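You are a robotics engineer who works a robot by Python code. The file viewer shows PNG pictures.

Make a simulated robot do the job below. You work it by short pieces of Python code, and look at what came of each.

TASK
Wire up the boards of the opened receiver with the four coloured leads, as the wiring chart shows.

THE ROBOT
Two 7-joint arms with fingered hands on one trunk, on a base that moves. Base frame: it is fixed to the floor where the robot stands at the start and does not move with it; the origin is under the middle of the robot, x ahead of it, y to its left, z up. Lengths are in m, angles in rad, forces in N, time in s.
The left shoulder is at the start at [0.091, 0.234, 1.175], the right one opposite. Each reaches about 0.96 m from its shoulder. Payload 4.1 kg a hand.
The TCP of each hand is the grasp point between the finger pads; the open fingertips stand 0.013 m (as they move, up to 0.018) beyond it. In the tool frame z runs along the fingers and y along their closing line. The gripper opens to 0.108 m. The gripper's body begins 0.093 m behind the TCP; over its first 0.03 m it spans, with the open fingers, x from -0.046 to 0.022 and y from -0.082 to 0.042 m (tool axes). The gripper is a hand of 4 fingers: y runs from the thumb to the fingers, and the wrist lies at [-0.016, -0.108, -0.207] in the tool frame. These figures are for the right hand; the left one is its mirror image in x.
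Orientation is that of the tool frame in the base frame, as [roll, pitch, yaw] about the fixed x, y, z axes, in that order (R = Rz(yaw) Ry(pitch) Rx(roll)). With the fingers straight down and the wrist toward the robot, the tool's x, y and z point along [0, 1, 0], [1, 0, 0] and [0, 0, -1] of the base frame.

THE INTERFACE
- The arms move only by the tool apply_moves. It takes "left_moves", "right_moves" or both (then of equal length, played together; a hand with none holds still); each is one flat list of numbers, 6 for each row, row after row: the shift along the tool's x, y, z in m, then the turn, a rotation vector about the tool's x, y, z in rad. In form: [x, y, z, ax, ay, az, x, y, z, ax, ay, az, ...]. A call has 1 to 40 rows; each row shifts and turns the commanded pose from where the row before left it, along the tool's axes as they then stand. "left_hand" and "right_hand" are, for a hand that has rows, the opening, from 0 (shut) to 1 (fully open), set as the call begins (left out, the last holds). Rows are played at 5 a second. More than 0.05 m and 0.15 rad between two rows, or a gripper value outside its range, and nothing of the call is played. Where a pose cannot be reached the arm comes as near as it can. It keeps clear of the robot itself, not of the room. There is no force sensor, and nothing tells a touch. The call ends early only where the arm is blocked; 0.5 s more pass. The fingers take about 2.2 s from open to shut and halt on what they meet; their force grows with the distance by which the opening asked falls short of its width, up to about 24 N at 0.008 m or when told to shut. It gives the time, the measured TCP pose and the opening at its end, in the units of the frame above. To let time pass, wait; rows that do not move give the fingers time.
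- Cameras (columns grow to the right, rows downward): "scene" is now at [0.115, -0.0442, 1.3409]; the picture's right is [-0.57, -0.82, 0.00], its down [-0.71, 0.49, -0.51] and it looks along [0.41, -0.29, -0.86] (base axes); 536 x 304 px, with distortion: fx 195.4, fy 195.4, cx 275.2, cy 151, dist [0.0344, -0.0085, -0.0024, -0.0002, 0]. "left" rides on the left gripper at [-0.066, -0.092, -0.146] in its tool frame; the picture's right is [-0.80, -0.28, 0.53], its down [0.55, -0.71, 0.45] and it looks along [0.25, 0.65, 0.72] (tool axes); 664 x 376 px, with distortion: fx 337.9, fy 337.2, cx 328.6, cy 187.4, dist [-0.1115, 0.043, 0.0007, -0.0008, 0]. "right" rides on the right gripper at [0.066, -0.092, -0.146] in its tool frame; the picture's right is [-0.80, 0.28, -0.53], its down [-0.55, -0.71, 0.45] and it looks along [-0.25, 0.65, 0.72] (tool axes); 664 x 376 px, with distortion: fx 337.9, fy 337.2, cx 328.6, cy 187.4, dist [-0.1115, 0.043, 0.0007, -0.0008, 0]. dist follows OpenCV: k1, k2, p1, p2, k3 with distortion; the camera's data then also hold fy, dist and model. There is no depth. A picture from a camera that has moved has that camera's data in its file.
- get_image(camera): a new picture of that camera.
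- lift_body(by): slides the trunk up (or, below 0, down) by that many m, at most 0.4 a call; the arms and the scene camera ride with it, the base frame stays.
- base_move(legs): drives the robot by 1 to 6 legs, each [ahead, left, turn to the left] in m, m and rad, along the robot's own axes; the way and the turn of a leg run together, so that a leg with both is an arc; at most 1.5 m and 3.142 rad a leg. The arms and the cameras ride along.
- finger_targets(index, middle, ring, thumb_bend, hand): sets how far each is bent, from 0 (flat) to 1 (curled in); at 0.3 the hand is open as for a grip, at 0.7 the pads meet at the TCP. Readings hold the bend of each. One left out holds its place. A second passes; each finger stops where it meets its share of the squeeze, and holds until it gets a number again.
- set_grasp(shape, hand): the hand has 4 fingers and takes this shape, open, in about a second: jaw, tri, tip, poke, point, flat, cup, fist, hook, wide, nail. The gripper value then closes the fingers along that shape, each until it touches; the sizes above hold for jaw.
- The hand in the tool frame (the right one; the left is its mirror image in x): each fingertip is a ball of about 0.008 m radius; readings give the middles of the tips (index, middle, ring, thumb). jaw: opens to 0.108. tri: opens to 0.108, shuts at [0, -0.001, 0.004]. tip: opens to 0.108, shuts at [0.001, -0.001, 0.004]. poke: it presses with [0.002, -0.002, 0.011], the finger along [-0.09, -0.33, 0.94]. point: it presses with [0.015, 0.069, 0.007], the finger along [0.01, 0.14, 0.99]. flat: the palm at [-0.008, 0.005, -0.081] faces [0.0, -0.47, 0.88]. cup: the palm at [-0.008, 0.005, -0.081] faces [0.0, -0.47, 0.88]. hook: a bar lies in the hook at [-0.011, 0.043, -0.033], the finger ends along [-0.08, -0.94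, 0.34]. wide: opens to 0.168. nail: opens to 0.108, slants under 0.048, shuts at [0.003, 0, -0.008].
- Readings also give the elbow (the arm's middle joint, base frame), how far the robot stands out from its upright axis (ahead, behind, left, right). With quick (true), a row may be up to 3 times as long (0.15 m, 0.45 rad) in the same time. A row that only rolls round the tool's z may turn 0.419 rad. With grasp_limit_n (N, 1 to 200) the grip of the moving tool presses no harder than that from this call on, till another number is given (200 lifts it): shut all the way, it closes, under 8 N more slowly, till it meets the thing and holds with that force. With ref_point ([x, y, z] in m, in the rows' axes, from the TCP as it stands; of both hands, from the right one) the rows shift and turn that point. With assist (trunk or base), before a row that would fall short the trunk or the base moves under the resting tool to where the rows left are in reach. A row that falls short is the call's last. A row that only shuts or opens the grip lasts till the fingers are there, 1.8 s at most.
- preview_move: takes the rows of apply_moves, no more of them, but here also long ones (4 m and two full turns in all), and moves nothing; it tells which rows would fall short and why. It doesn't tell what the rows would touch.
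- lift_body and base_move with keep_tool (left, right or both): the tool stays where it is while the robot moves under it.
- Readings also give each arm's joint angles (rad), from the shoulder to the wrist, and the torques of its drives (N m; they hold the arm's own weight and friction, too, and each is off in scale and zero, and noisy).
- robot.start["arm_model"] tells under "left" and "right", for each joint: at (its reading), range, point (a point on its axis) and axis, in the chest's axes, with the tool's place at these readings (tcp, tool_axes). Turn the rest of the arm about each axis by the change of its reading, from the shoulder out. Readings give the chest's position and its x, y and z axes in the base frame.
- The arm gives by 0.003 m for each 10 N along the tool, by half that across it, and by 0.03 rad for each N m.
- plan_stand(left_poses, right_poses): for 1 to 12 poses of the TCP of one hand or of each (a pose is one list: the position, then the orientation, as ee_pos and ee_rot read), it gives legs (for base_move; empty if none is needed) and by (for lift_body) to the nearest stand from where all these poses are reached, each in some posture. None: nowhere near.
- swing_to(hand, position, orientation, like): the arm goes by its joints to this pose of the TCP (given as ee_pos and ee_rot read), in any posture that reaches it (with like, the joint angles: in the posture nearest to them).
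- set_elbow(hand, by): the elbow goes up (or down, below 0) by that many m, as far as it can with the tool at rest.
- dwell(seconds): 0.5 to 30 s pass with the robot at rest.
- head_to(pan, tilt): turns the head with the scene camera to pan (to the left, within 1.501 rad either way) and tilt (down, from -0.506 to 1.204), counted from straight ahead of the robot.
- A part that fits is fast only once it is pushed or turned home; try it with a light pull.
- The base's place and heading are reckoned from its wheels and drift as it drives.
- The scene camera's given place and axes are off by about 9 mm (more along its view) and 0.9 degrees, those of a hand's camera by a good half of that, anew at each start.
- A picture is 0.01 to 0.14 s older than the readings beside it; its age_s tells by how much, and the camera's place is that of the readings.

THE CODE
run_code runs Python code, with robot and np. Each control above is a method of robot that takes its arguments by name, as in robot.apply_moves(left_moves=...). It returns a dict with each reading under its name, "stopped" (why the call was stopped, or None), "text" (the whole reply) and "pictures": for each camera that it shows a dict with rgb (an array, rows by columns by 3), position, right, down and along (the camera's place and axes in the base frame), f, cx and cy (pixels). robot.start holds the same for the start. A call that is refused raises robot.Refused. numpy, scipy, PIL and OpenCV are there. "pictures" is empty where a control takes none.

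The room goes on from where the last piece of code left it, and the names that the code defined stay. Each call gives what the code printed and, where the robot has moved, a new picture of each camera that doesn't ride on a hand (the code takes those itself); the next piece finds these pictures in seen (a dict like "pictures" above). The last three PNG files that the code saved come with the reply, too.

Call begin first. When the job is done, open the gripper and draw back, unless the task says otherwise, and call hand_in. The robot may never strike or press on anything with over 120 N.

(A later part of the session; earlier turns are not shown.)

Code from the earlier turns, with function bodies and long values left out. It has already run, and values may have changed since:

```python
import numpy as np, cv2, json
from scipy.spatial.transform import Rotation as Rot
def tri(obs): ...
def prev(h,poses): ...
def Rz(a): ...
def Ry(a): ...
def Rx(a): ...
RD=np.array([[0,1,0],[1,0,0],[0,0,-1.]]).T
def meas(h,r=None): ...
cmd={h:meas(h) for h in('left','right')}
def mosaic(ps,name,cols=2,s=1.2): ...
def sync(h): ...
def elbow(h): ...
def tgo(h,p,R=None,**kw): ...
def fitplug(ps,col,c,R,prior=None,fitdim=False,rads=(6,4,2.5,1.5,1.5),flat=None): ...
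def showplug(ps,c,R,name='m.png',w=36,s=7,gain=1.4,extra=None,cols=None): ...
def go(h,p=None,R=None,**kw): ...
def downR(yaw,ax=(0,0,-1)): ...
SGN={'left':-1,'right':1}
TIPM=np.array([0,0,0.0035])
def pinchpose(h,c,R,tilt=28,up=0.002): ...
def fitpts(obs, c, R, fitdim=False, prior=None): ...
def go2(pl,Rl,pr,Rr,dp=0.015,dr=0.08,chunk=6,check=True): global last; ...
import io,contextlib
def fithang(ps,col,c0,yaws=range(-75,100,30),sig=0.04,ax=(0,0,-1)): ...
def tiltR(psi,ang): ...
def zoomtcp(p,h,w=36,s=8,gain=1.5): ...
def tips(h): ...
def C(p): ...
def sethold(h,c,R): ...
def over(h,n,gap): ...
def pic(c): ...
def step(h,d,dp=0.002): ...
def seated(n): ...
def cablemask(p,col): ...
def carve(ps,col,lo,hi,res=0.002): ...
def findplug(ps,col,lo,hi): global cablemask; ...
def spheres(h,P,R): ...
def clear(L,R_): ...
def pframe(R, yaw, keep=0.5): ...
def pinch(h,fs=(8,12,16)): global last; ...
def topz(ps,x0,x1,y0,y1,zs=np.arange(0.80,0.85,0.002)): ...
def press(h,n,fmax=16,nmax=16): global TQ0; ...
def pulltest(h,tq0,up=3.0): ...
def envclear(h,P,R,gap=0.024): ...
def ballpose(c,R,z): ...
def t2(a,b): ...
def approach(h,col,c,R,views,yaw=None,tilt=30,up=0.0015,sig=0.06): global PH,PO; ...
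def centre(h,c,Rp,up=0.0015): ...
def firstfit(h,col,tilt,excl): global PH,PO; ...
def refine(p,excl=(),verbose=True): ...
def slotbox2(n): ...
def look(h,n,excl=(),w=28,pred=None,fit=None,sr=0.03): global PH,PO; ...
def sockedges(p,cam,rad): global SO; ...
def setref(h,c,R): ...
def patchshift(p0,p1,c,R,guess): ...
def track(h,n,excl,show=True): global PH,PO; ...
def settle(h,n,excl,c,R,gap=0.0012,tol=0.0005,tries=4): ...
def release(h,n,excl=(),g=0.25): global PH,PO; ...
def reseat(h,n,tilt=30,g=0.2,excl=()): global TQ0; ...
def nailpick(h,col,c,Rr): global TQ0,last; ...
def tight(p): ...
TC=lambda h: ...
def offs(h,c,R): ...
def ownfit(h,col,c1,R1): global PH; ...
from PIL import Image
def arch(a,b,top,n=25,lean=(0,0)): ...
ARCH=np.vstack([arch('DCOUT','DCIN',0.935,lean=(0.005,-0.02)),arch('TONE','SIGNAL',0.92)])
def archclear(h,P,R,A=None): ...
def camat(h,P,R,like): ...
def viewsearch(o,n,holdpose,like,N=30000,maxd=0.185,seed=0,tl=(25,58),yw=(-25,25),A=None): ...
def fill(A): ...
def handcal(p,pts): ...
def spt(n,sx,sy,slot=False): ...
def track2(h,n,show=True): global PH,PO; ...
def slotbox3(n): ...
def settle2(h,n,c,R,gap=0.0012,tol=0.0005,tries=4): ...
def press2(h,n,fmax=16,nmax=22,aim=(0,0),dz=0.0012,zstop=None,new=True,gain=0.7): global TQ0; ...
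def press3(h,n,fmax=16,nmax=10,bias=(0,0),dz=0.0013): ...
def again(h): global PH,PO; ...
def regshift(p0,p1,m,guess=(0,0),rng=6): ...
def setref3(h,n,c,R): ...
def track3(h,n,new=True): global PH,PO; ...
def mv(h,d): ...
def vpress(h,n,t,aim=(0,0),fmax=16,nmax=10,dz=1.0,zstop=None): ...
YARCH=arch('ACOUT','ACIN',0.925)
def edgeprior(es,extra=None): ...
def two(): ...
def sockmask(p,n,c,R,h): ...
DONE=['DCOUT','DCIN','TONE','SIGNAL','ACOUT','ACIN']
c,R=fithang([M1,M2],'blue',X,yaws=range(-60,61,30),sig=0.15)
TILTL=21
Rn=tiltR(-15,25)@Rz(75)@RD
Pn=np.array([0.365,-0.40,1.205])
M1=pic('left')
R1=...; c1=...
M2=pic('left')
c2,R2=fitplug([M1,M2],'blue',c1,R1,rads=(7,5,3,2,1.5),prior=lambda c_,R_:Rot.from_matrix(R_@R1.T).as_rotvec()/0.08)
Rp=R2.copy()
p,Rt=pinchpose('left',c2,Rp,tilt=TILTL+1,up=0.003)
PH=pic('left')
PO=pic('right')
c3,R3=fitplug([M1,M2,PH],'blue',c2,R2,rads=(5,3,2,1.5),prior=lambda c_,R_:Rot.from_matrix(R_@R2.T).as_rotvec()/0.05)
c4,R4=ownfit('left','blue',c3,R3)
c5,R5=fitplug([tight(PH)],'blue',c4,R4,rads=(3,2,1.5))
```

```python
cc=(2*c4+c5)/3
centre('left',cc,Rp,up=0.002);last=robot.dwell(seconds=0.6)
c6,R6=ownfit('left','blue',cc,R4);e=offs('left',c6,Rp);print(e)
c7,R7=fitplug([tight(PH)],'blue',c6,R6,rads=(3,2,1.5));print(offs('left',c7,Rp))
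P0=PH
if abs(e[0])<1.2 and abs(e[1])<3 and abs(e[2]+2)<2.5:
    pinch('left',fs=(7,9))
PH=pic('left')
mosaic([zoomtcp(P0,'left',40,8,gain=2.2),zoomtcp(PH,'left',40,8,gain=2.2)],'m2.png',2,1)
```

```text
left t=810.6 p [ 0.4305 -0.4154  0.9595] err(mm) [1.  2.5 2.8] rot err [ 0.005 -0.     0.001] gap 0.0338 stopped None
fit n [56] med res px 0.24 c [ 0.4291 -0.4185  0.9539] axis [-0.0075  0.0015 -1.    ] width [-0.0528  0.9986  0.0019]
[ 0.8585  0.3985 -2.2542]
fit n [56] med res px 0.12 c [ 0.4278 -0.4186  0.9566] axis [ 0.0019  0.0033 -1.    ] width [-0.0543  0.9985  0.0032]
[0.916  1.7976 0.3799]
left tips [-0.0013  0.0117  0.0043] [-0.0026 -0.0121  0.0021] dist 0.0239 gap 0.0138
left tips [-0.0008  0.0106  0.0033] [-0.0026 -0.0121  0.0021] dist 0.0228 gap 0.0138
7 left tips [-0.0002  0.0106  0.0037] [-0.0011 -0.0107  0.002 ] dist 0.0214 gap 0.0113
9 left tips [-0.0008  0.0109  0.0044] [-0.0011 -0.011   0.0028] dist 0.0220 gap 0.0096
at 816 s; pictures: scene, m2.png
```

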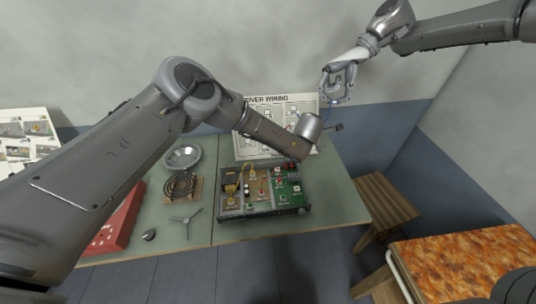

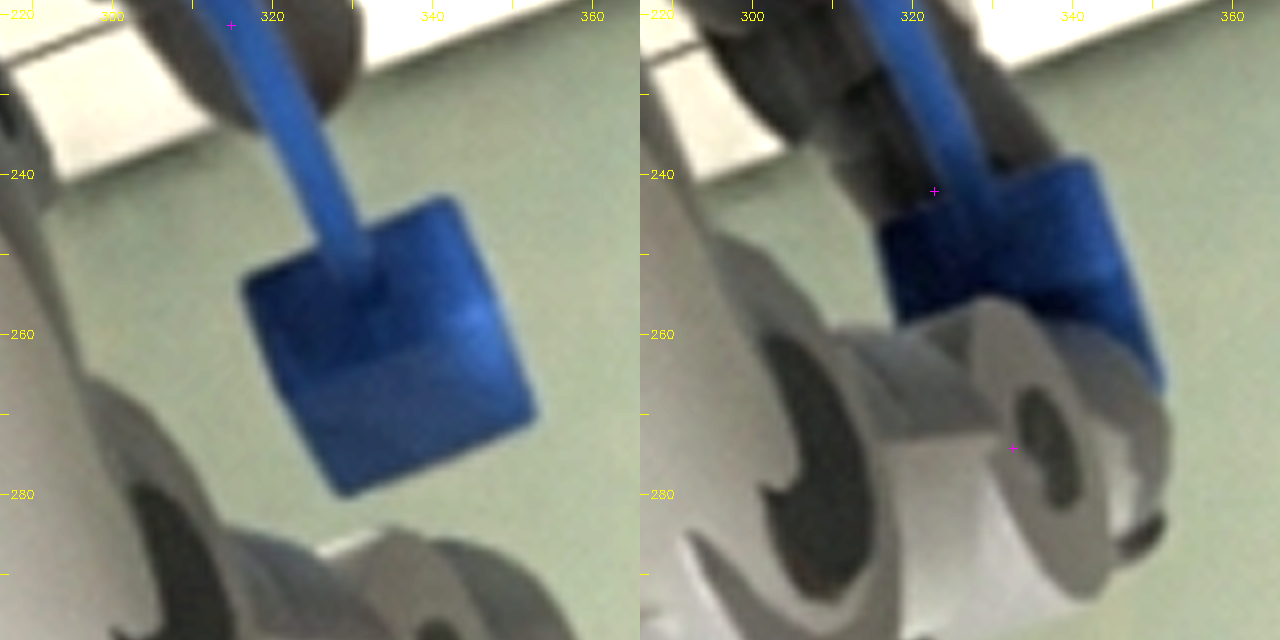

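```python
sync('left');sync('right')
Pl0,Rl0=cmd['left'];Pr0,Rr0=cmd['right']
W=[((Pl0+[0,0.03,0.015],Rx(-22)@RD),(np.array([0.365,-0.44,1.19]),tiltR(-10,18)@Rz(80)@RD)),
   ((np.array([0.425,-0.345,1.03]),Rx(-22)@RD),(np.array([0.355,-0.475,1.13]),Rz(92)@RD)),
   ((np.array([0.425,-0.32,1.09]),Rx(-18)@RD),(np.array([0.355,-0.465,1.06]),tiltR(15,-10)@Rz(105)@RD)),
   ((np.array([0.425,-0.315,1.12]),Rx(-12)@RD),(np.array([0.365,-0.445,1.01]),tiltR(20,-20)@Rz(110)@RD))]
def interp(a,b,f): return a[0]+(b[0]-a[0])*f,Rot.from_rotvec(Rot.from_matrix(b[1]@a[1].T).as_rotvec()*f).as_matrix()@a[1]
pv=(cmd['left'],cmd['right'])
for w in W:
    print([clear(interp(pv[0],w[0],f),interp(pv[1],w[1],f))[0] for f in(0.25,0.5,0.75,1)],np.linalg.norm(w[0][0]-w[1][0]));pv=w
print(prev('left',[w[0] for w in W])['text'][:200]);print(prev('right',[w[1] for w in W])['text'][:300])
```

```text
[0.03, 0.038, 0.032, 0.032] 0.23191394244639135
[0.025, 0.029, 0.04, 0.055] 0.17832554500127
[0.059, 0.066, 0.077, 0.094] 0.16378339354159202
[0.094, 0.092, 0.091, 0.091] 0.18055470085267794
every row is in reach
left fingertips at the last pose, as now bent (base frame): [[0.512, -0.168, 1.115], [0.492, -0.149, 1.179], [0.484, -0.132, 1.183], [0.491, -0.175, 1.116]]
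every row is in reach
right fingertips at the last pose, as now bent (base frame): [[0.471, -0.302, 1.015], [0.476, -0.319, 1.07], [0.488, -0.312, 1.083], [0.49, -0.323, 1.017]]
at 816 s; pictures: scene
```

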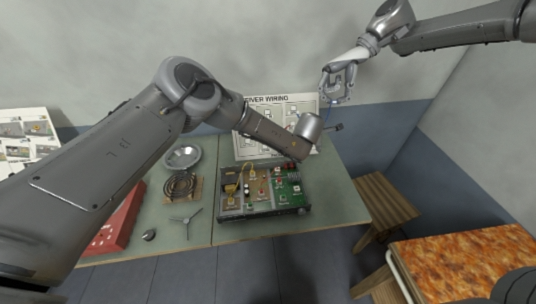

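```python
for w in W:
    with contextlib.redirect_stdout(io.StringIO()):go2(*w[0],*w[1],dp=0.01,dr=0.06)
    tips('left');tips('right')
last=robot.dwell(seconds=0.5)
M1=pic('left');M2=pic('right');mosaic([M1,M2],'m.png',2,1.4)
```

```text
left tips [-0.0008  0.0109  0.0044] [-0.0011 -0.011   0.0028] dist 0.0220 gap 0.0095
right tips [ 0.0027  0.0135 -0.0081] [ 0.0002 -0.0142 -0.0091] dist 0.0278 gap 0.0123
left tips [-0.0008  0.0109  0.0044] [-0.0011 -0.011   0.0028] dist 0.0220 gap 0.01
right tips [ 0.0027  0.0135 -0.0081] [ 0.0002 -0.0142 -0.0091] dist 0.0278 gap 0.0123
left tips [-0.0008  0.0109  0.0044] [-0.0011 -0.011   0.0028] dist 0.0220 gap 0.01
right tips [ 0.0027  0.0135 -0.0081] [ 0.0002 -0.0142 -0.0091] dist 0.0278 gap 0.0123
left tips [-0.0008  0.0109  0.0044] [-0.0011 -0.011   0.0028] dist 0.0220 gap 0.01
right tips [ 0.0027  0.0135 -0.0081] [ 0.0002 -0.0142 -0.0091] dist 0.0278 gap 0.0123
at 826 s; pictures: scene, m.png
```

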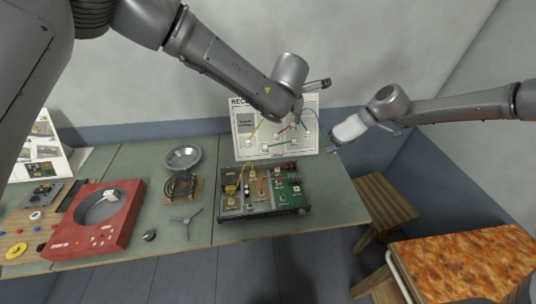

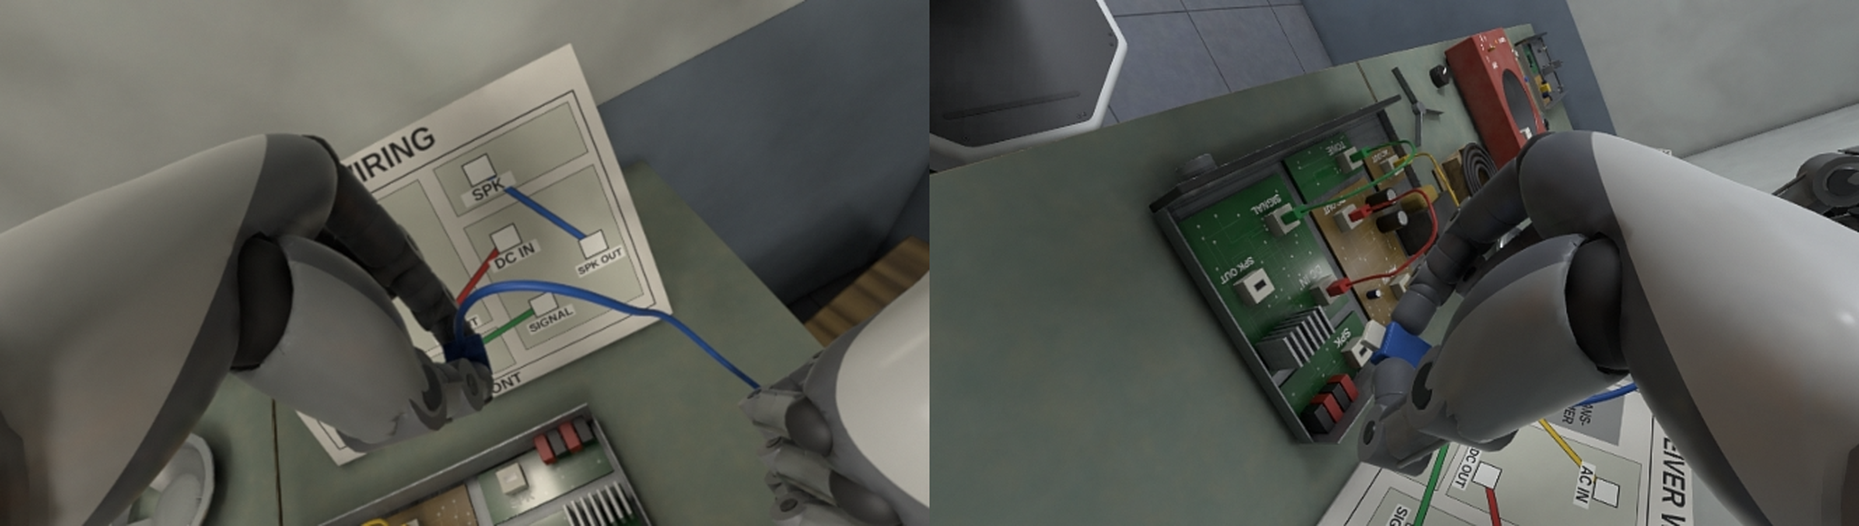

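```python
tgo('right',np.array([0.38,-0.435,0.975]),tiltR(20,-25)@Rz(110)@RD,dp=0.008,quiet=True)
go('right',grip=0.5,quiet=True);go('right',grip=0.5,quiet=True);tips('right')
tgo('right',np.array([0.35,-0.48,1.01]),Rz(100)@RD,dp=0.012,quiet=True)
last=robot.dwell(seconds=1.0)
M1=pic('left');M2=pic('right');mosaic([M1,M2],'m.png',2,1.4);tips('left')
```

```text
right tips [-0.0003  0.0341 -0.0041] [-0.0023 -0.0353 -0.0071] dist 0.0695 gap 0.054
left tips [-0.0008  0.0109  0.0044] [-0.0011 -0.011   0.0028] dist 0.0220 gap 0.01
at 832 s; pictures: scene, m.png
```

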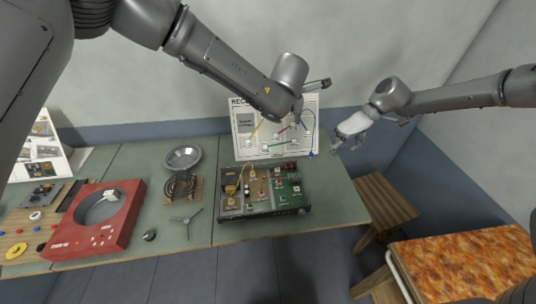

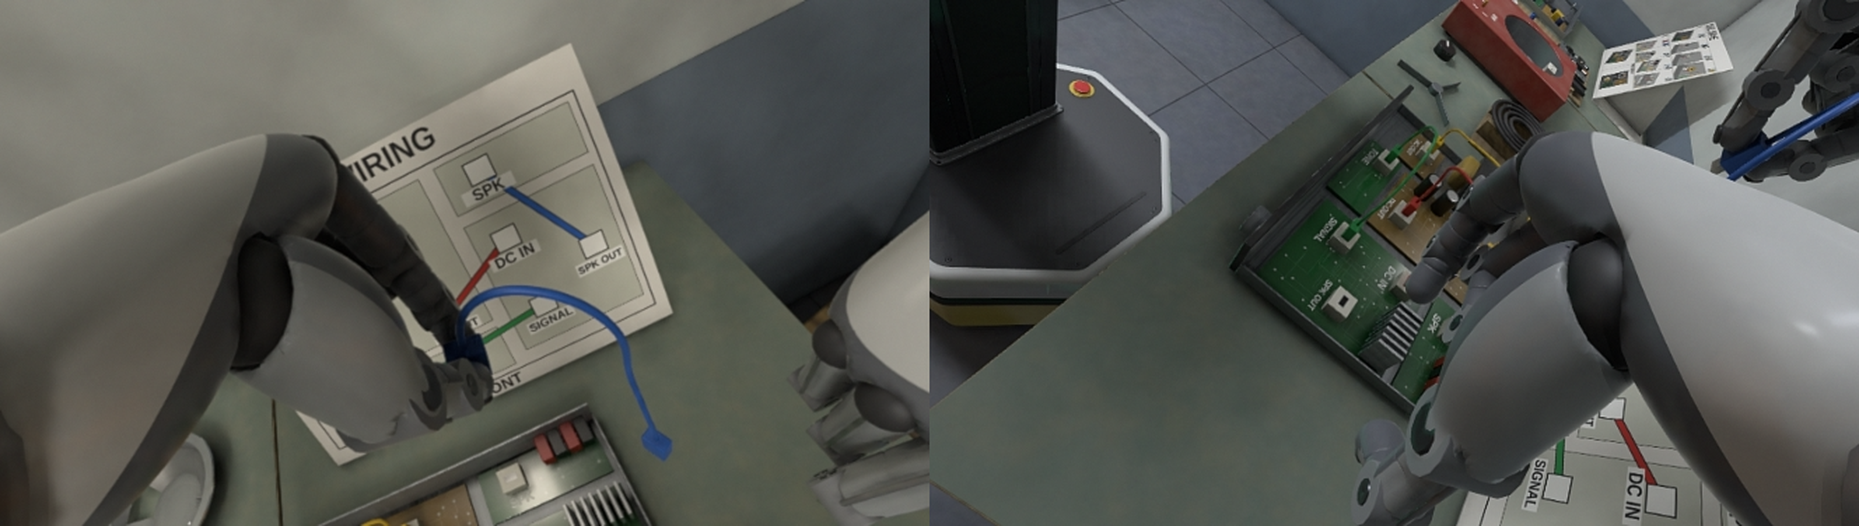

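```python
last=robot.set_grasp(shape='tip',hand='right');sync('right')
way=[(np.array([0.36,-0.51,0.98]),Rz(50)@Rx(15)@RD),(np.array([0.39,-0.49,0.96]),Rx(28)@RD),(np.array([0.40,-0.465,0.95]),Rx(28)@RD)]
print(prev('right',way)['text'][:200],[clear(meas('left'),w) for w in way])
for w in way:tgo('right',*w,dp=0.015,dr=0.1,grip=0.33,grasp_limit_n=4,quiet=True)
last=robot.dwell(seconds=1.0);print(elbow('right'))
M1=pic('left');M2=pic('right');mosaic([M1,M2],'m.png',2,1.4);tips('left')
```

```text
every row is in reach
right fingertips at the last pose, as now bent (base frame): [[0.581, -0.298, 0.947], [0.529, -0.35, 0.991], [0.532, -0.37, 0.99], [0.468, -0.342, 0.945]] [(0.163, (1, 4)), (0.168, (17, 17)), (0.147, (10, 17))]
[ 0.0461 -0.7331  1.3097]
left tips [-0.0008  0.0109  0.0044] [-0.001  -0.0107  0.0025] dist 0.0217 gap 0.0081
at 841 s; pictures: scene, m.png
```

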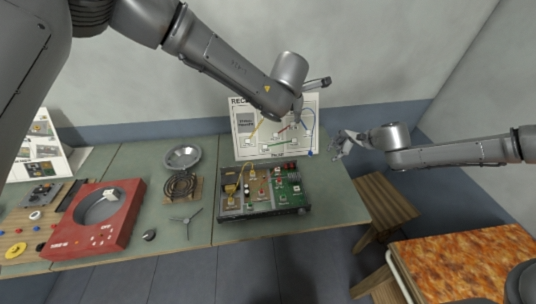

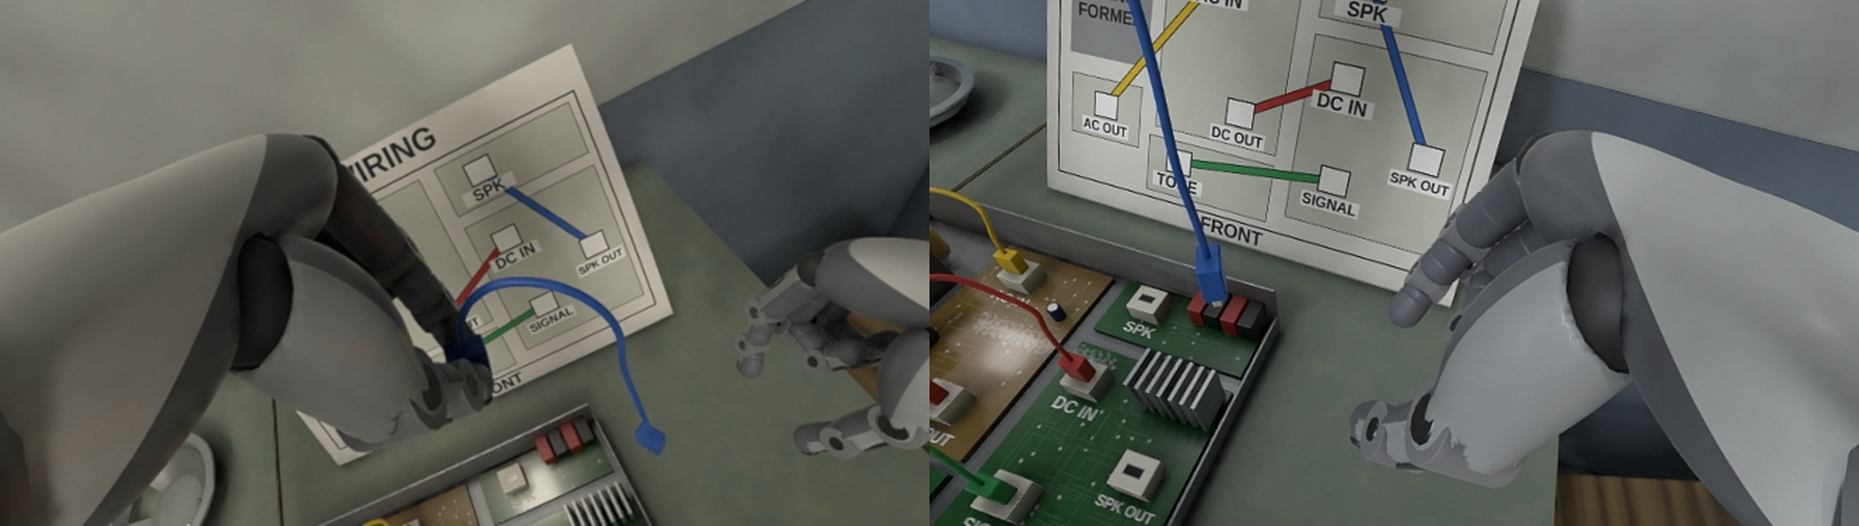

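```python
X,r=tri([(C(M1),464.3,312.9),(C(M2),201.7,194.3)]);print(X,r)
c,R=fithang([M1,M2],'blue',X,yaws=range(-90,91,30),sig=0.3)
showplug([M1,M2],c,R,w=28,s=9);Image.fromarray(zoomtcp(M1,'left',40,8,gain=2.5)).save('m2.png')
```

```text
[ 0.4096 -0.3822  0.9549] [0.0001, 0.0001]
iou 0.847 [ 0.409  -0.3817  0.9546] axis [-0.0351 -0.0081 -0.9994] yaw -59.4
iou 0.843 [ 0.409  -0.3816  0.9546] axis [-0.0355 -0.0072 -0.9993] yaw -59.3
iou 0.843 [ 0.409  -0.3816  0.9546] axis [-0.0355 -0.0072 -0.9993] yaw -59.3
iou 0.812 [ 0.4087 -0.3816  0.955 ] axis [-0.1443  0.1067 -0.9838] yaw -46.4
at 841 s; pictures: m.png, m2.png
```

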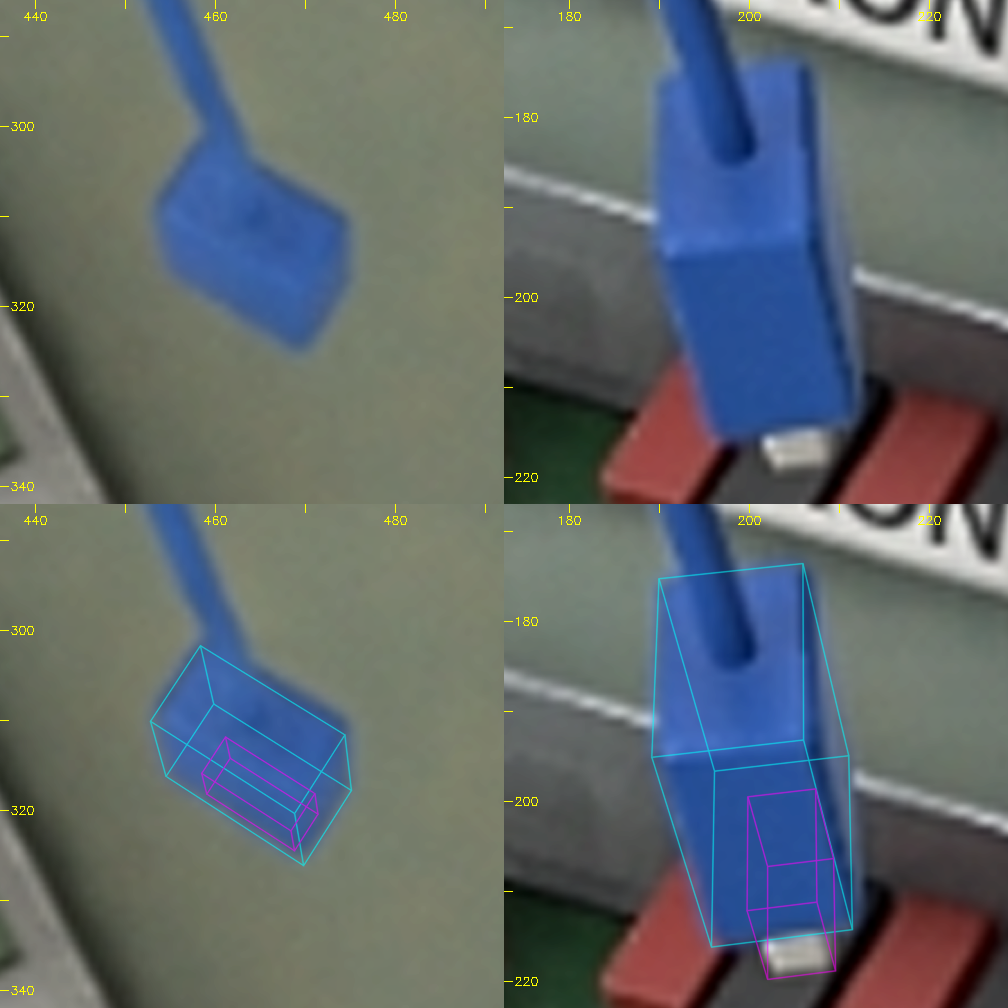

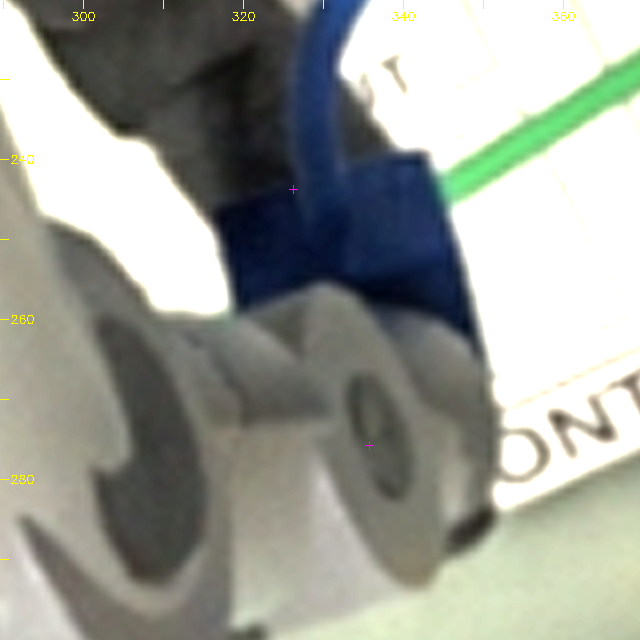

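```python
sync('left');P,Rh=cmd['left'];cn=np.array([0.42,-0.40,0.955])
for a in (25,30,35,40):
    Pn=cn+Rz(a)@(P-c);Rn=Rz(a)@Rh
    print(a,Pn,prev('left',[(Pn,Rn)])['text'][:60],[ (ya,clear((Pn,Rn),pinchpose('right',cn,downR(ya),tilt=28,up=0.002))) for ya in(-59+a,-59+a+10,-59+a+15)])
a=35;Pn=cn+Rz(a)@(P-c);Rn=Rz(a)@Rh
print(clear((Pn,Rn),meas('right')))
```

```text
25 [ 0.4054 -0.3343  1.1201] every row is in reach
left fingertips at the last pose, as n [(-34, (0.005, (10, 17))), (-24, (0.017, (10, 17))), (-19, (0.023, (10, 17)))]
30 [ 0.3998 -0.3358  1.1201] every row is in reach
left fingertips at the last pose, as n [(-29, (0.005, (10, 17))), (-19, (0.017, (10, 17))), (-14, (0.023, (10, 17)))]
35 [ 0.3942 -0.3378  1.1201] every row is in reach
left fingertips at the last pose, as n [(-24, (0.005, (10, 17))), (-14, (0.017, (10, 17))), (-9, (0.023, (10, 17)))]
40 [ 0.3889 -0.3403  1.1201] every row is in reach
left fingertips at the last pose, as n [(-19, (0.005, (10, 17))), (-9, (0.017, (10, 17))), (-4, (0.023, (10, 17)))]
(0.1, (10, 17))
at 841 s; pictures: scene
```

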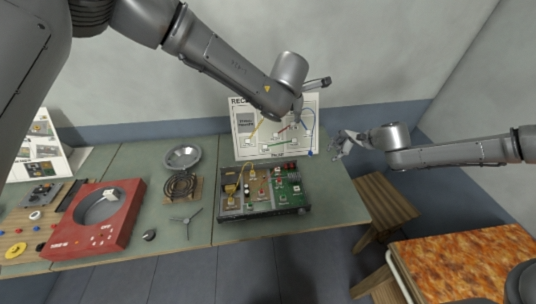

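```python
tgo('left',Pn,Rn,dp=0.006,dr=0.05);tips('left');last=robot.dwell(seconds=2.0)
M1=pic('left');M2=pic('right')
c1,R1=fithang([M1,M2],'blue',cn,yaws=(-50,-24,0),sig=0.2)
showplug([M1,M2],c1,R1,w=28,s=9)
```

```text
left t=845.4 p [ 0.3958 -0.337   1.1183] err(mm) [ 1.6  0.8 -1.8] rot err [-0.     0.004 -0.003] gap 0.0078 stopped None
left tips [-0.0009  0.0097  0.0035] [-0.001  -0.0107  0.0025] dist 0.0204 gap 0.0078
iou 0.871 [ 0.4173 -0.4     0.9535] axis [-0.112  -0.0106 -0.9936] yaw -22.4
iou 0.871 [ 0.4173 -0.4     0.9535] axis [-0.1122 -0.0108 -0.9936] yaw -22.4
iou 0.871 [ 0.4173 -0.4     0.9535] axis [-0.112  -0.0106 -0.9936] yaw -22.4
at 847 s; pictures: scene, m.png
```

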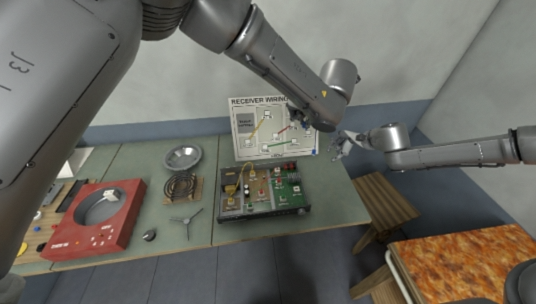

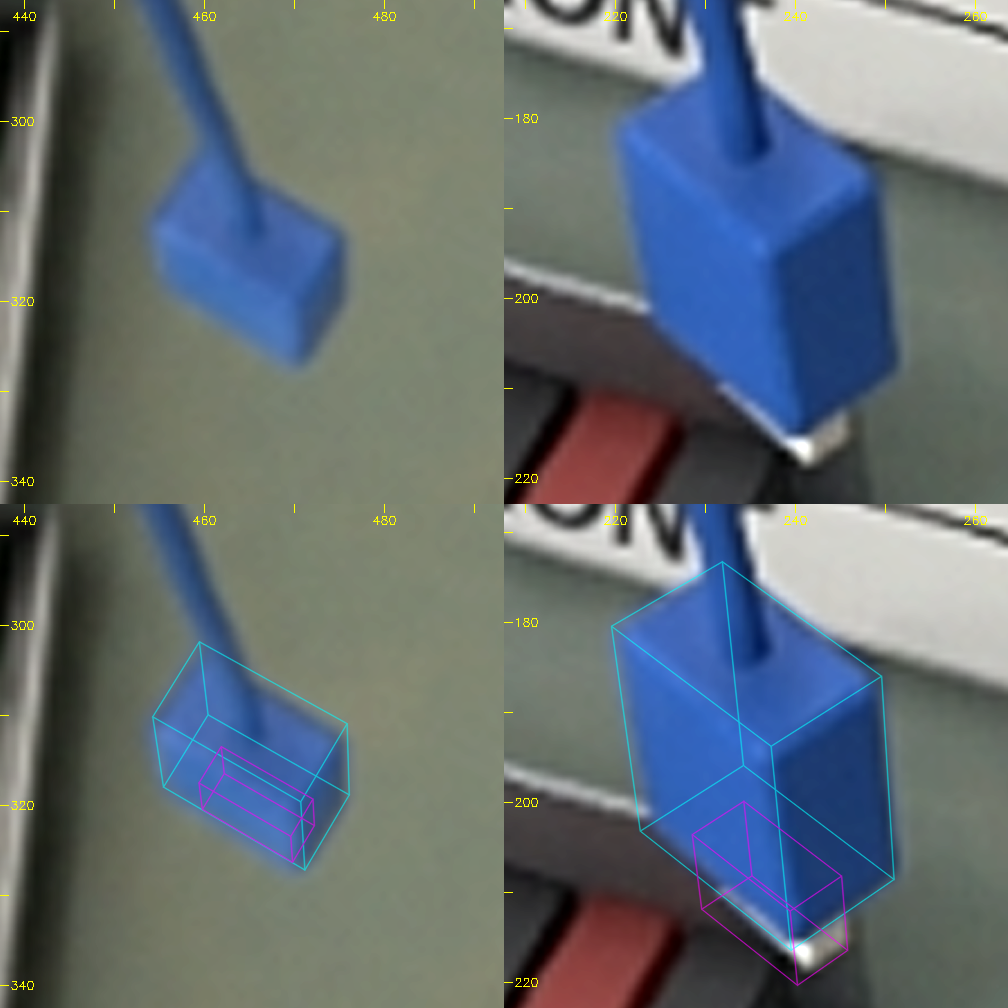

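```python
Rp=pframe(R1,-11,keep=0.3);p,Rt=pinchpose('right',c1,Rp,tilt=29,up=0.002);print(clear(meas('left'),(p,Rt)),clear(meas('left'),(p-0.04*Rp[:,0],Rt)))
assert clear(meas('left'),(p,Rt))[0]>0.012
c2,R2,Rp=approach('right','blue',c1,R1,[M1,M2],yaw=-11,tilt=29,up=0.002)
print(clear(meas('left'),meas('right')))
c3,R3=ownfit('right','blue',c2,R2);print(offs('right',c3,Rp))
c4,R4=fitplug([tight(PH)],'blue',c3,R3,rads=(3,2,1.5));print(offs('right',c4,Rp))
```

```text
(0.018, (10, 17)) (0.054, (10, 17))
clearance (0.016, (10, 17))
iou 0.879 [ 0.4174 -0.4001  0.9536] axis [-0.0993 -0.0107 -0.995 ] yaw -21.9
right t=851.4 p [ 0.4175 -0.4027  0.9594] err(mm) [ 0.1 -1.1  0.7] rot err [ 0.    -0.006 -0.002] gap 0.0364 stopped None
fit n [56] med res px 0.11 c [ 0.4175 -0.4005  0.9536] axis [-0.0554 -0.0023 -0.9985] width [ 0.3929  0.9192 -0.0239]
pinch middle in plug frame mm [ 0.7439 -0.4678 -2.5836]
(0.016, (10, 17))
fit n [56] med res px 0.12 c [ 0.4189 -0.4003  0.9536] axis [-0.0538 -0.0032 -0.9985] width [ 0.3981  0.917  -0.0244]
[ 0.2215 -1.7723 -2.4959]
fit n [56] med res px 0.12 c [ 0.4189 -0.4003  0.9536] axis [-0.0534 -0.0035 -0.9986] width [ 0.4014  0.9155 -0.0247]
[ 0.2222 -1.7791 -2.5041]
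at 852 s; pictures: scene, m.png
```

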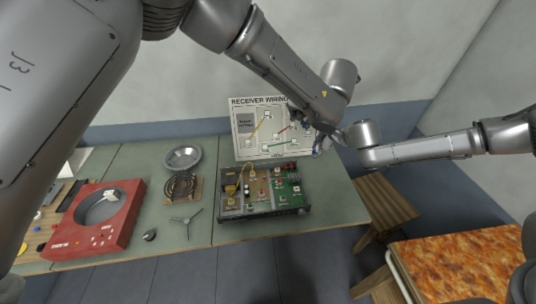

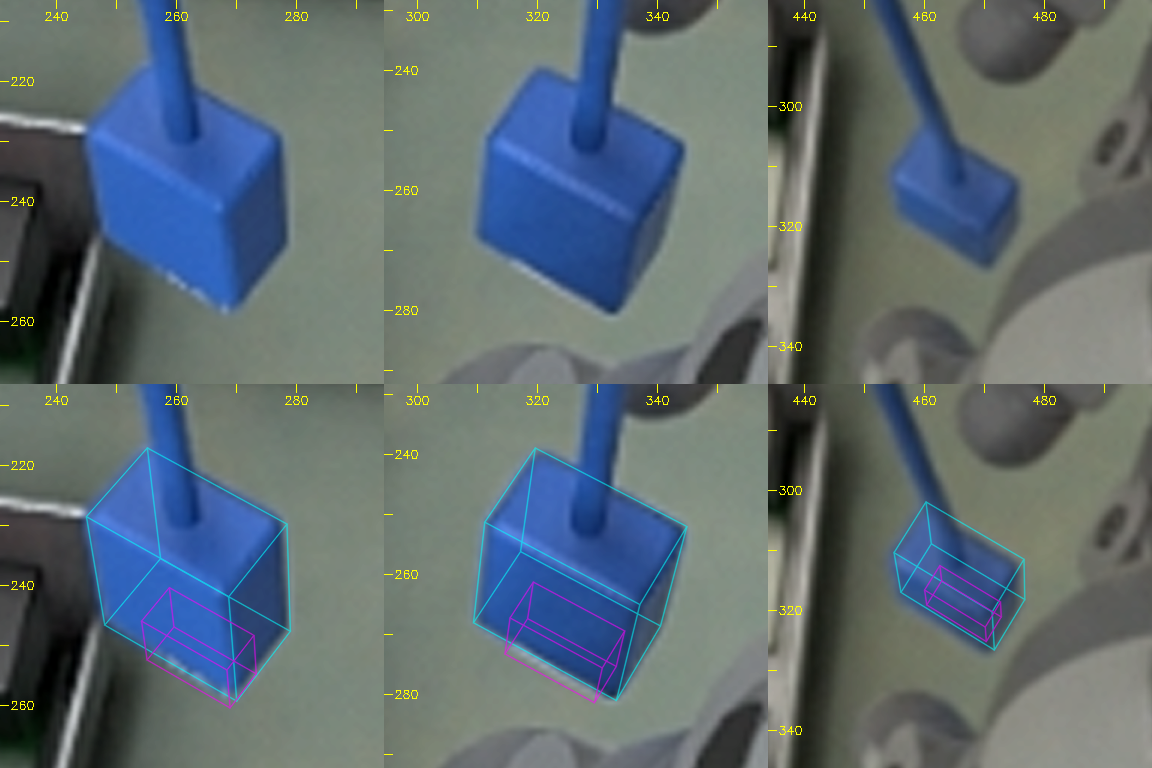

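```python
go('right',cmd['right'][0]+Rp@np.array([-0.0002,0.001,0.0003]),quiet=True)
pinch('right',fs=(7,9))
PH=pic('right');PO=pic('left')
mosaic([zoomtcp(PH,'right',40,7),zoomtcp(PO,'right',30,9.34)[:560,:560],zoomtcp(PO,'left',40,7,gain=2.2)],'m2.png',3,1)
```

```text
right tips [0.0001 0.0147 0.0041] [ 0.0006 -0.0152  0.0027] dist 0.0299 gap 0.0153
right tips [0.0012 0.0108 0.0034] [-0.0007 -0.0116  0.0035] dist 0.0225 gap 0.0068
7 right tips [0.0015 0.0102 0.0036] [ 0.0014 -0.0107  0.0028] dist 0.0209 gap 0.0066
9 right tips [0.0015 0.0102 0.0036] [ 0.0014 -0.0107  0.0028] dist 0.0209 gap 0.0062
at 859 s; pictures: scene, m2.png
```

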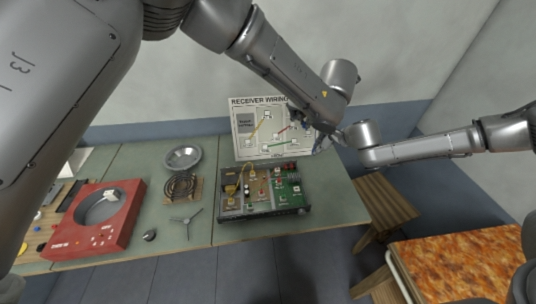

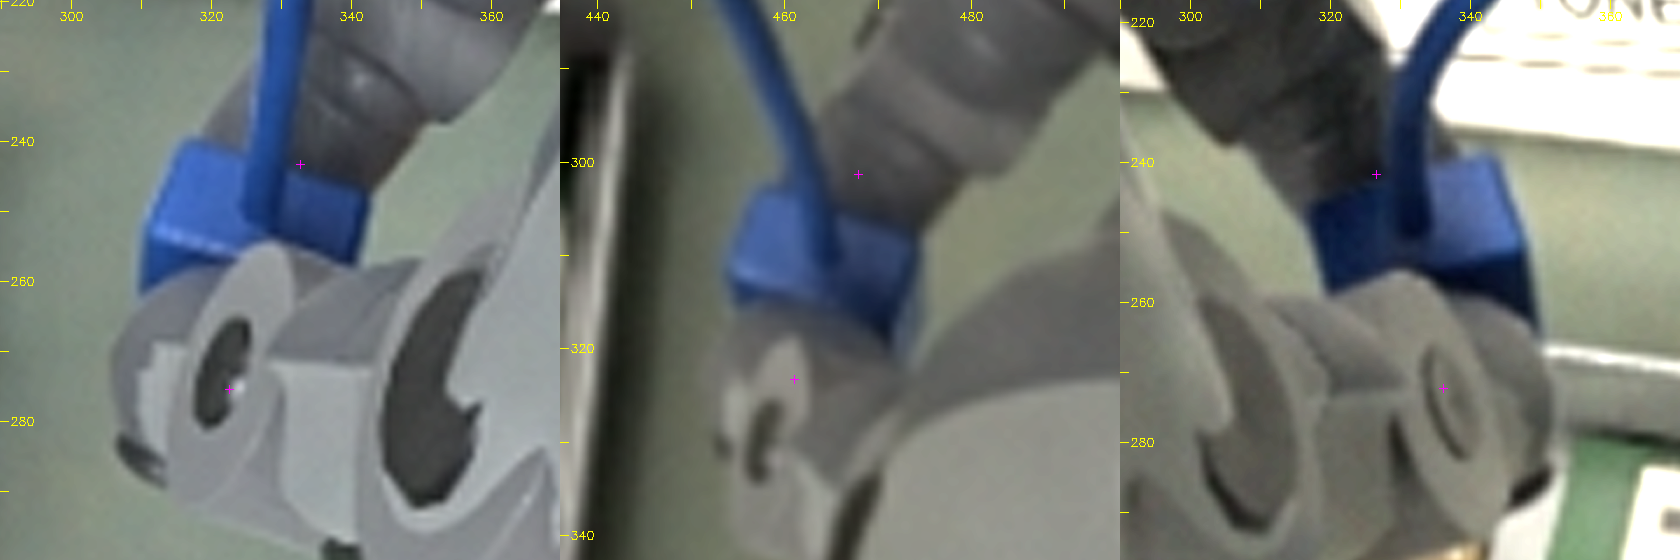

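```python
sync('left');sync('right')
RL=Rx(-24)@RD;RRr=Rx(29)@RD
W=[((np.array([0.41,-0.30,1.11]),Rz(18)@Rx(-16)@RD),(np.array([0.42,-0.41,0.965]),Rz(-4)@Rx(29)@RD)),
   ((np.array([0.42,-0.28,1.01]),RL),(np.array([0.42,-0.39,1.01]),RRr))]
pv=(cmd['left'],cmd['right'])
for w in W:
    print([clear(interp(pv[0],w[0],f),interp(pv[1],w[1],f))[0] for f in(0,0.25,0.5,0.75,1)],np.linalg.norm(w[0][0]-w[1][0]));pv=w
for w in W:
    with contextlib.redirect_stdout(io.StringIO()):go2(*w[0],*w[1],dp=0.01,dr=0.06)
    tips('left');tips('right')
last=robot.dwell(seconds=0.5)
B1=pic('left');B2=pic('right');mosaic([B1,B2],'m.png',2,1.4)
mosaic([zoomtcp(B1,'left',30,8,gain=2.3),zoomtcp(B2,'left',30,8,gain=1.8),zoomtcp(B2,'right',30,8,gain=1.8),zoomtcp(B1,'right',30,8,gain=2)],'m2.png',4,1)
```

```text
[0.015, 0.031, 0.048, 0.066, 0.084] 0.18227726133558192
[0.084, 0.085, 0.069, 0.064, 0.072] 0.10999999999999999
left tips [-0.0009  0.0097  0.0035] [-0.001  -0.0107  0.0025] dist 0.0204 gap 0.0081
right tips [0.0015 0.0102 0.0036] [ 0.0014 -0.0107  0.0028] dist 0.0209 gap 0.0061
left tips [-0.0009  0.0097  0.0035] [-0.001  -0.0107  0.0025] dist 0.0204 gap 0.0082
right tips [0.0015 0.0102 0.0036] [ 0.0014 -0.0107  0.0028] dist 0.0209 gap 0.0062
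at 864 s; pictures: scene, m.png, m2.png
```

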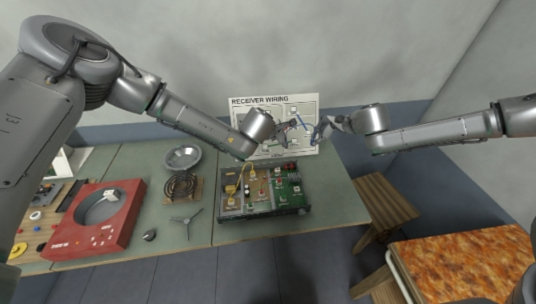

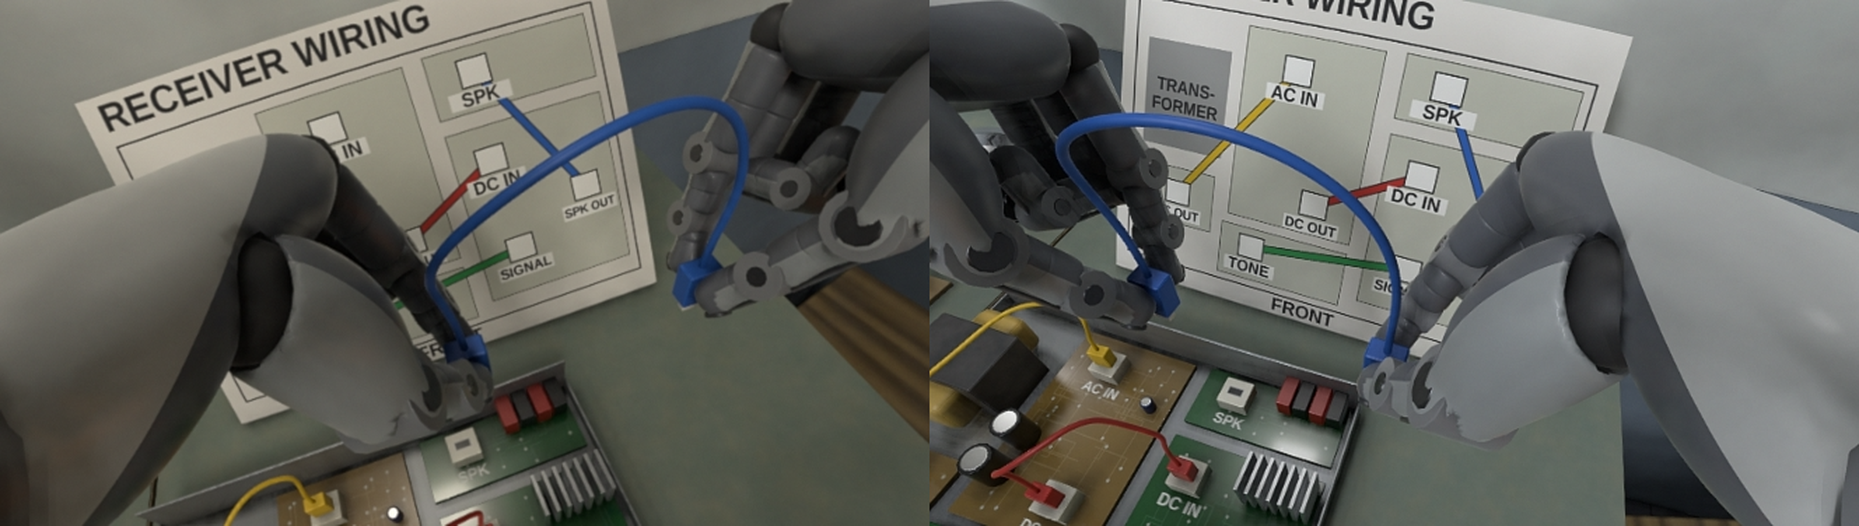

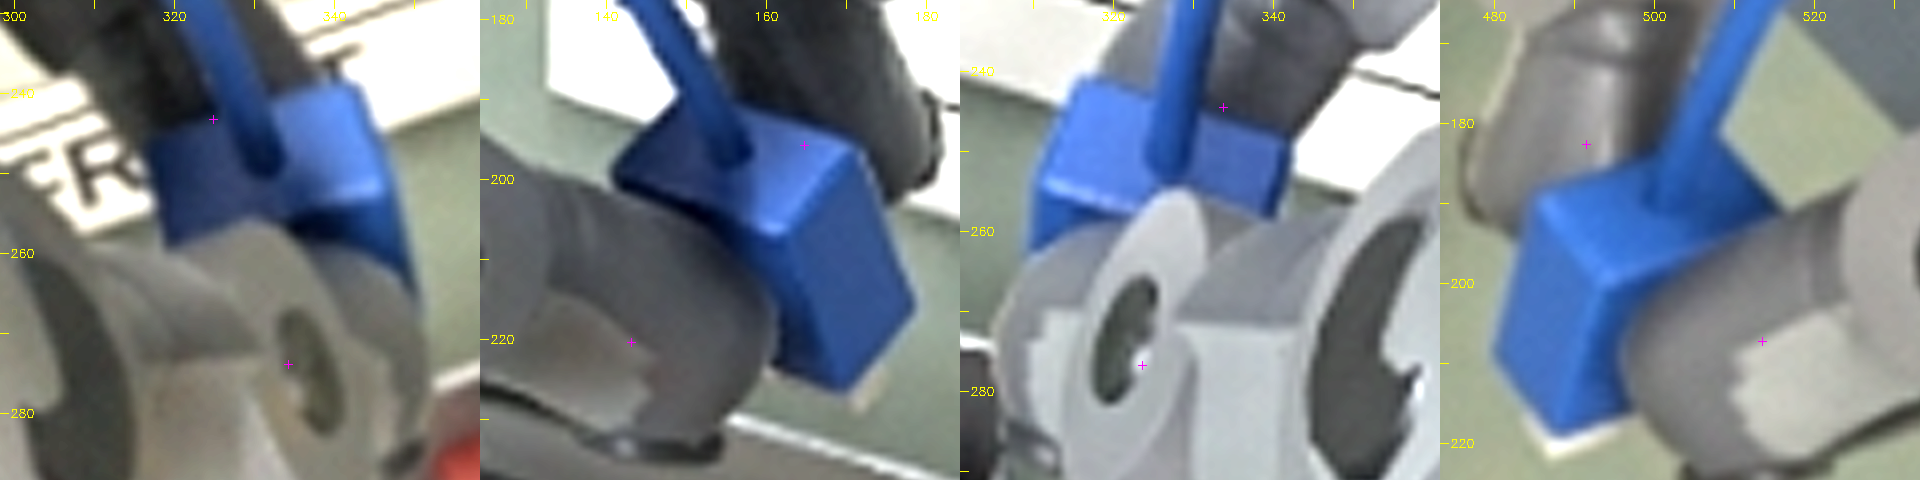

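```python
refine(B1,DONE);refine(B2,DONE)
P,Rh=meas('left');R0=Rh@Ry(22*-SGN['left']);c0=P+Rh@TIPM
cL,RLp=fitpts([(B1,(1,1,-1),316.1,246.3),(B1,(-1,1,-1),342.9,238.1),(B1,(-1,-1,-1),347,252.4),(B2,(1,-1,-1),140.1,199.5),(B2,(-1,-1,-1),161.5,206.8),(B2,(-1,1,-1),171.8,196),(B2,(-1,1,1),179.3,216.4),(B2,(-1,-1,1),169.9,227.4)],c0,R0,prior=edgeprior([(B1,(-1,-1),350.5,266)]))
P,Rh=meas('right');R0=Rh@Ry(29*-SGN['right']);c0=P+Rh@TIPM
cR,RRp=fitpts([(B2,(1,1,-1),315.6,239.9),(B2,(1,-1,-1),310.3,253.6),(B2,(-1,1,-1),343.1,248.6),(B1,(1,1,-1),484.8,188.8),(B1,(1,-1,-1),493.6,200.3),(B1,(-1,-1,-1),516,190.9),(B1,(1,1,1),479.3,208.4),(B1,(1,-1,1),488,219.9)],c0,R0,prior=edgeprior([(B2,(1,-1),309.3,262.5)]))
print(offs('left',cL,RLp),offs('right',cR,RRp))
sethold('left',cL,RLp);sethold('right',cR,RRp)
showplug([B1,B2],cL,RLp,w=28,s=7);showplug([B1,B2],cR,RRp,w=28,s=7,name='m2.png')
n='SPK';ARCH2=np.vstack([ARCH,YARCH])
hp=over('left',n,-0.007);print(hp,envclear('left',*hp));sp,rr=spheres('left',*hp)
d=np.linalg.norm(sp[:,None]-ARCH2[None],axis=2)-rr[:,None]
for i in range(len(sp)):
    if d[i].min()<0.005:print(i,sp[i],rr[i],round(d[i].min(),3),ARCH2[d[i].argmin()])
VS=viewsearch('right',n,over('left',n,0),B2,N=25000,A=fill(ARCH2),maxd=0.17,tl=(25,55),yw=(-20,25))
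print(envclear('right',*over('right','SPKOUT',-0.007)),archclear('right',*over('right','SPKOUT',-0.007)))
```

```text
left ['SPK'] [0.1] edges {'ACIN': 9, 'SPK': 23} med 0.17 dx [-0.8  0.7  1.4 -0.5 -1.1  1.2]
right ['SPK'] [0.2] edges {'ACIN': 14, 'DCOUT': 18, 'DCIN': 17, 'SPK': 28} med 0.16 dx [-1.1  0.7  2.9 -5.7 -0.4  2.7]
res [-0.6 -0.5 -0.1 -0.1 -0.  -0.8 -0.5 -0.1  0.1  1.1 -0.3  0.8 -0.   0.2
  0.4  0.1] 
c [ 0.4208 -0.283   1.0039] axis [-0.0312  0.002  -0.9995] width [0.0554 0.9985 0.0002] dim [0.0154 0.009  0.0188]
res [-0.2  0.6 -0.1  0.4 -0.1  0.  -0.5 -0.2 -0.2 -0.9  1.  -0.1  0.   0.4
 -0.4 -0.4] 
c [ 0.4213 -0.3856  1.0022] axis [-0.0477  0.0028 -0.9989] width [-0.0013  1.      0.0028] dim [0.0154 0.009  0.0188]
[ 0.6179 -2.7504 -3.973 ] [-3.094  -1.7634 -5.2574]
(array([ 0.4608, -0.2574,  0.8254]), array([[-0.049 ,  0.9973,  0.0543],
       [ 0.9119,  0.0668, -0.4049],
       [-0.4075,  0.0297, -0.9127]])) {'back': (-0.007, 0), 'term': (0.024, 0)}
2.77 [ 0.4957 -0.3511  0.8623] {'ti': 51, 'ya': 23, 'pi': -10, 'D': np.float64(0.27), 'el': 40, 'az': 12, 'uv': array([231., 287.]), 'cl': 0.075, 'ac': 0.116, 'ec': 0.018}
2.73 [ 0.5173 -0.3976  0.8572] {'ti': 52, 'ya': 22, 'pi': -8, 'D': np.float64(0.301), 'el': 35, 'az': 5, 'uv': array([177., 278.]), 'cl': 0.126, 'ac': 0.165, 'ec': 0.021}
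2.72 [ 0.5147 -0.3595  0.8605] {'ti': 52, 'ya': 10, 'pi': -6, 'D': np.float64(0.263), 'el': 43, 'az': 12, 'uv': array([192., 325.]), 'cl': 0.09, 'ac': 0.131, 'ec': 0.017}
2.72 [ 0.4776 -0.3195  0.8547] {'ti': 53, 'ya': 15, 'pi': -5, 'D': np.float64(0.244), 'el': 45, 'az': 22, 'uv': array([268., 288.]), 'cl': 0.044, 'ac': 0.078, 'ec': 0.015}
2.7 [ 0.5246 -0.3704  0.8548] {'ti': 37, 'ya': 22, 'pi': -8, 'D': np.float64(0.261), 'el': 44, 'az': 9, 'uv': array([150., 271.]), 'cl': 0.103, 'ac': 0.15, 'ec': 0.021}
2.69 [ 0.5331 -0.3722  0.8566] {'ti': 35, 'ya': 16, 'pi': -10, 'D': np.float64(0.254), 'el': 46, 'az': 11, 'uv': array([122., 294.]), 'cl': 0.107, 'ac': 0.156, 'ec': 0.02}
{'side': (0.016, 1), 'sink': (0.011, 0)} 0.061203809814833664
at 864 s; pictures: m.png, m2.png
```

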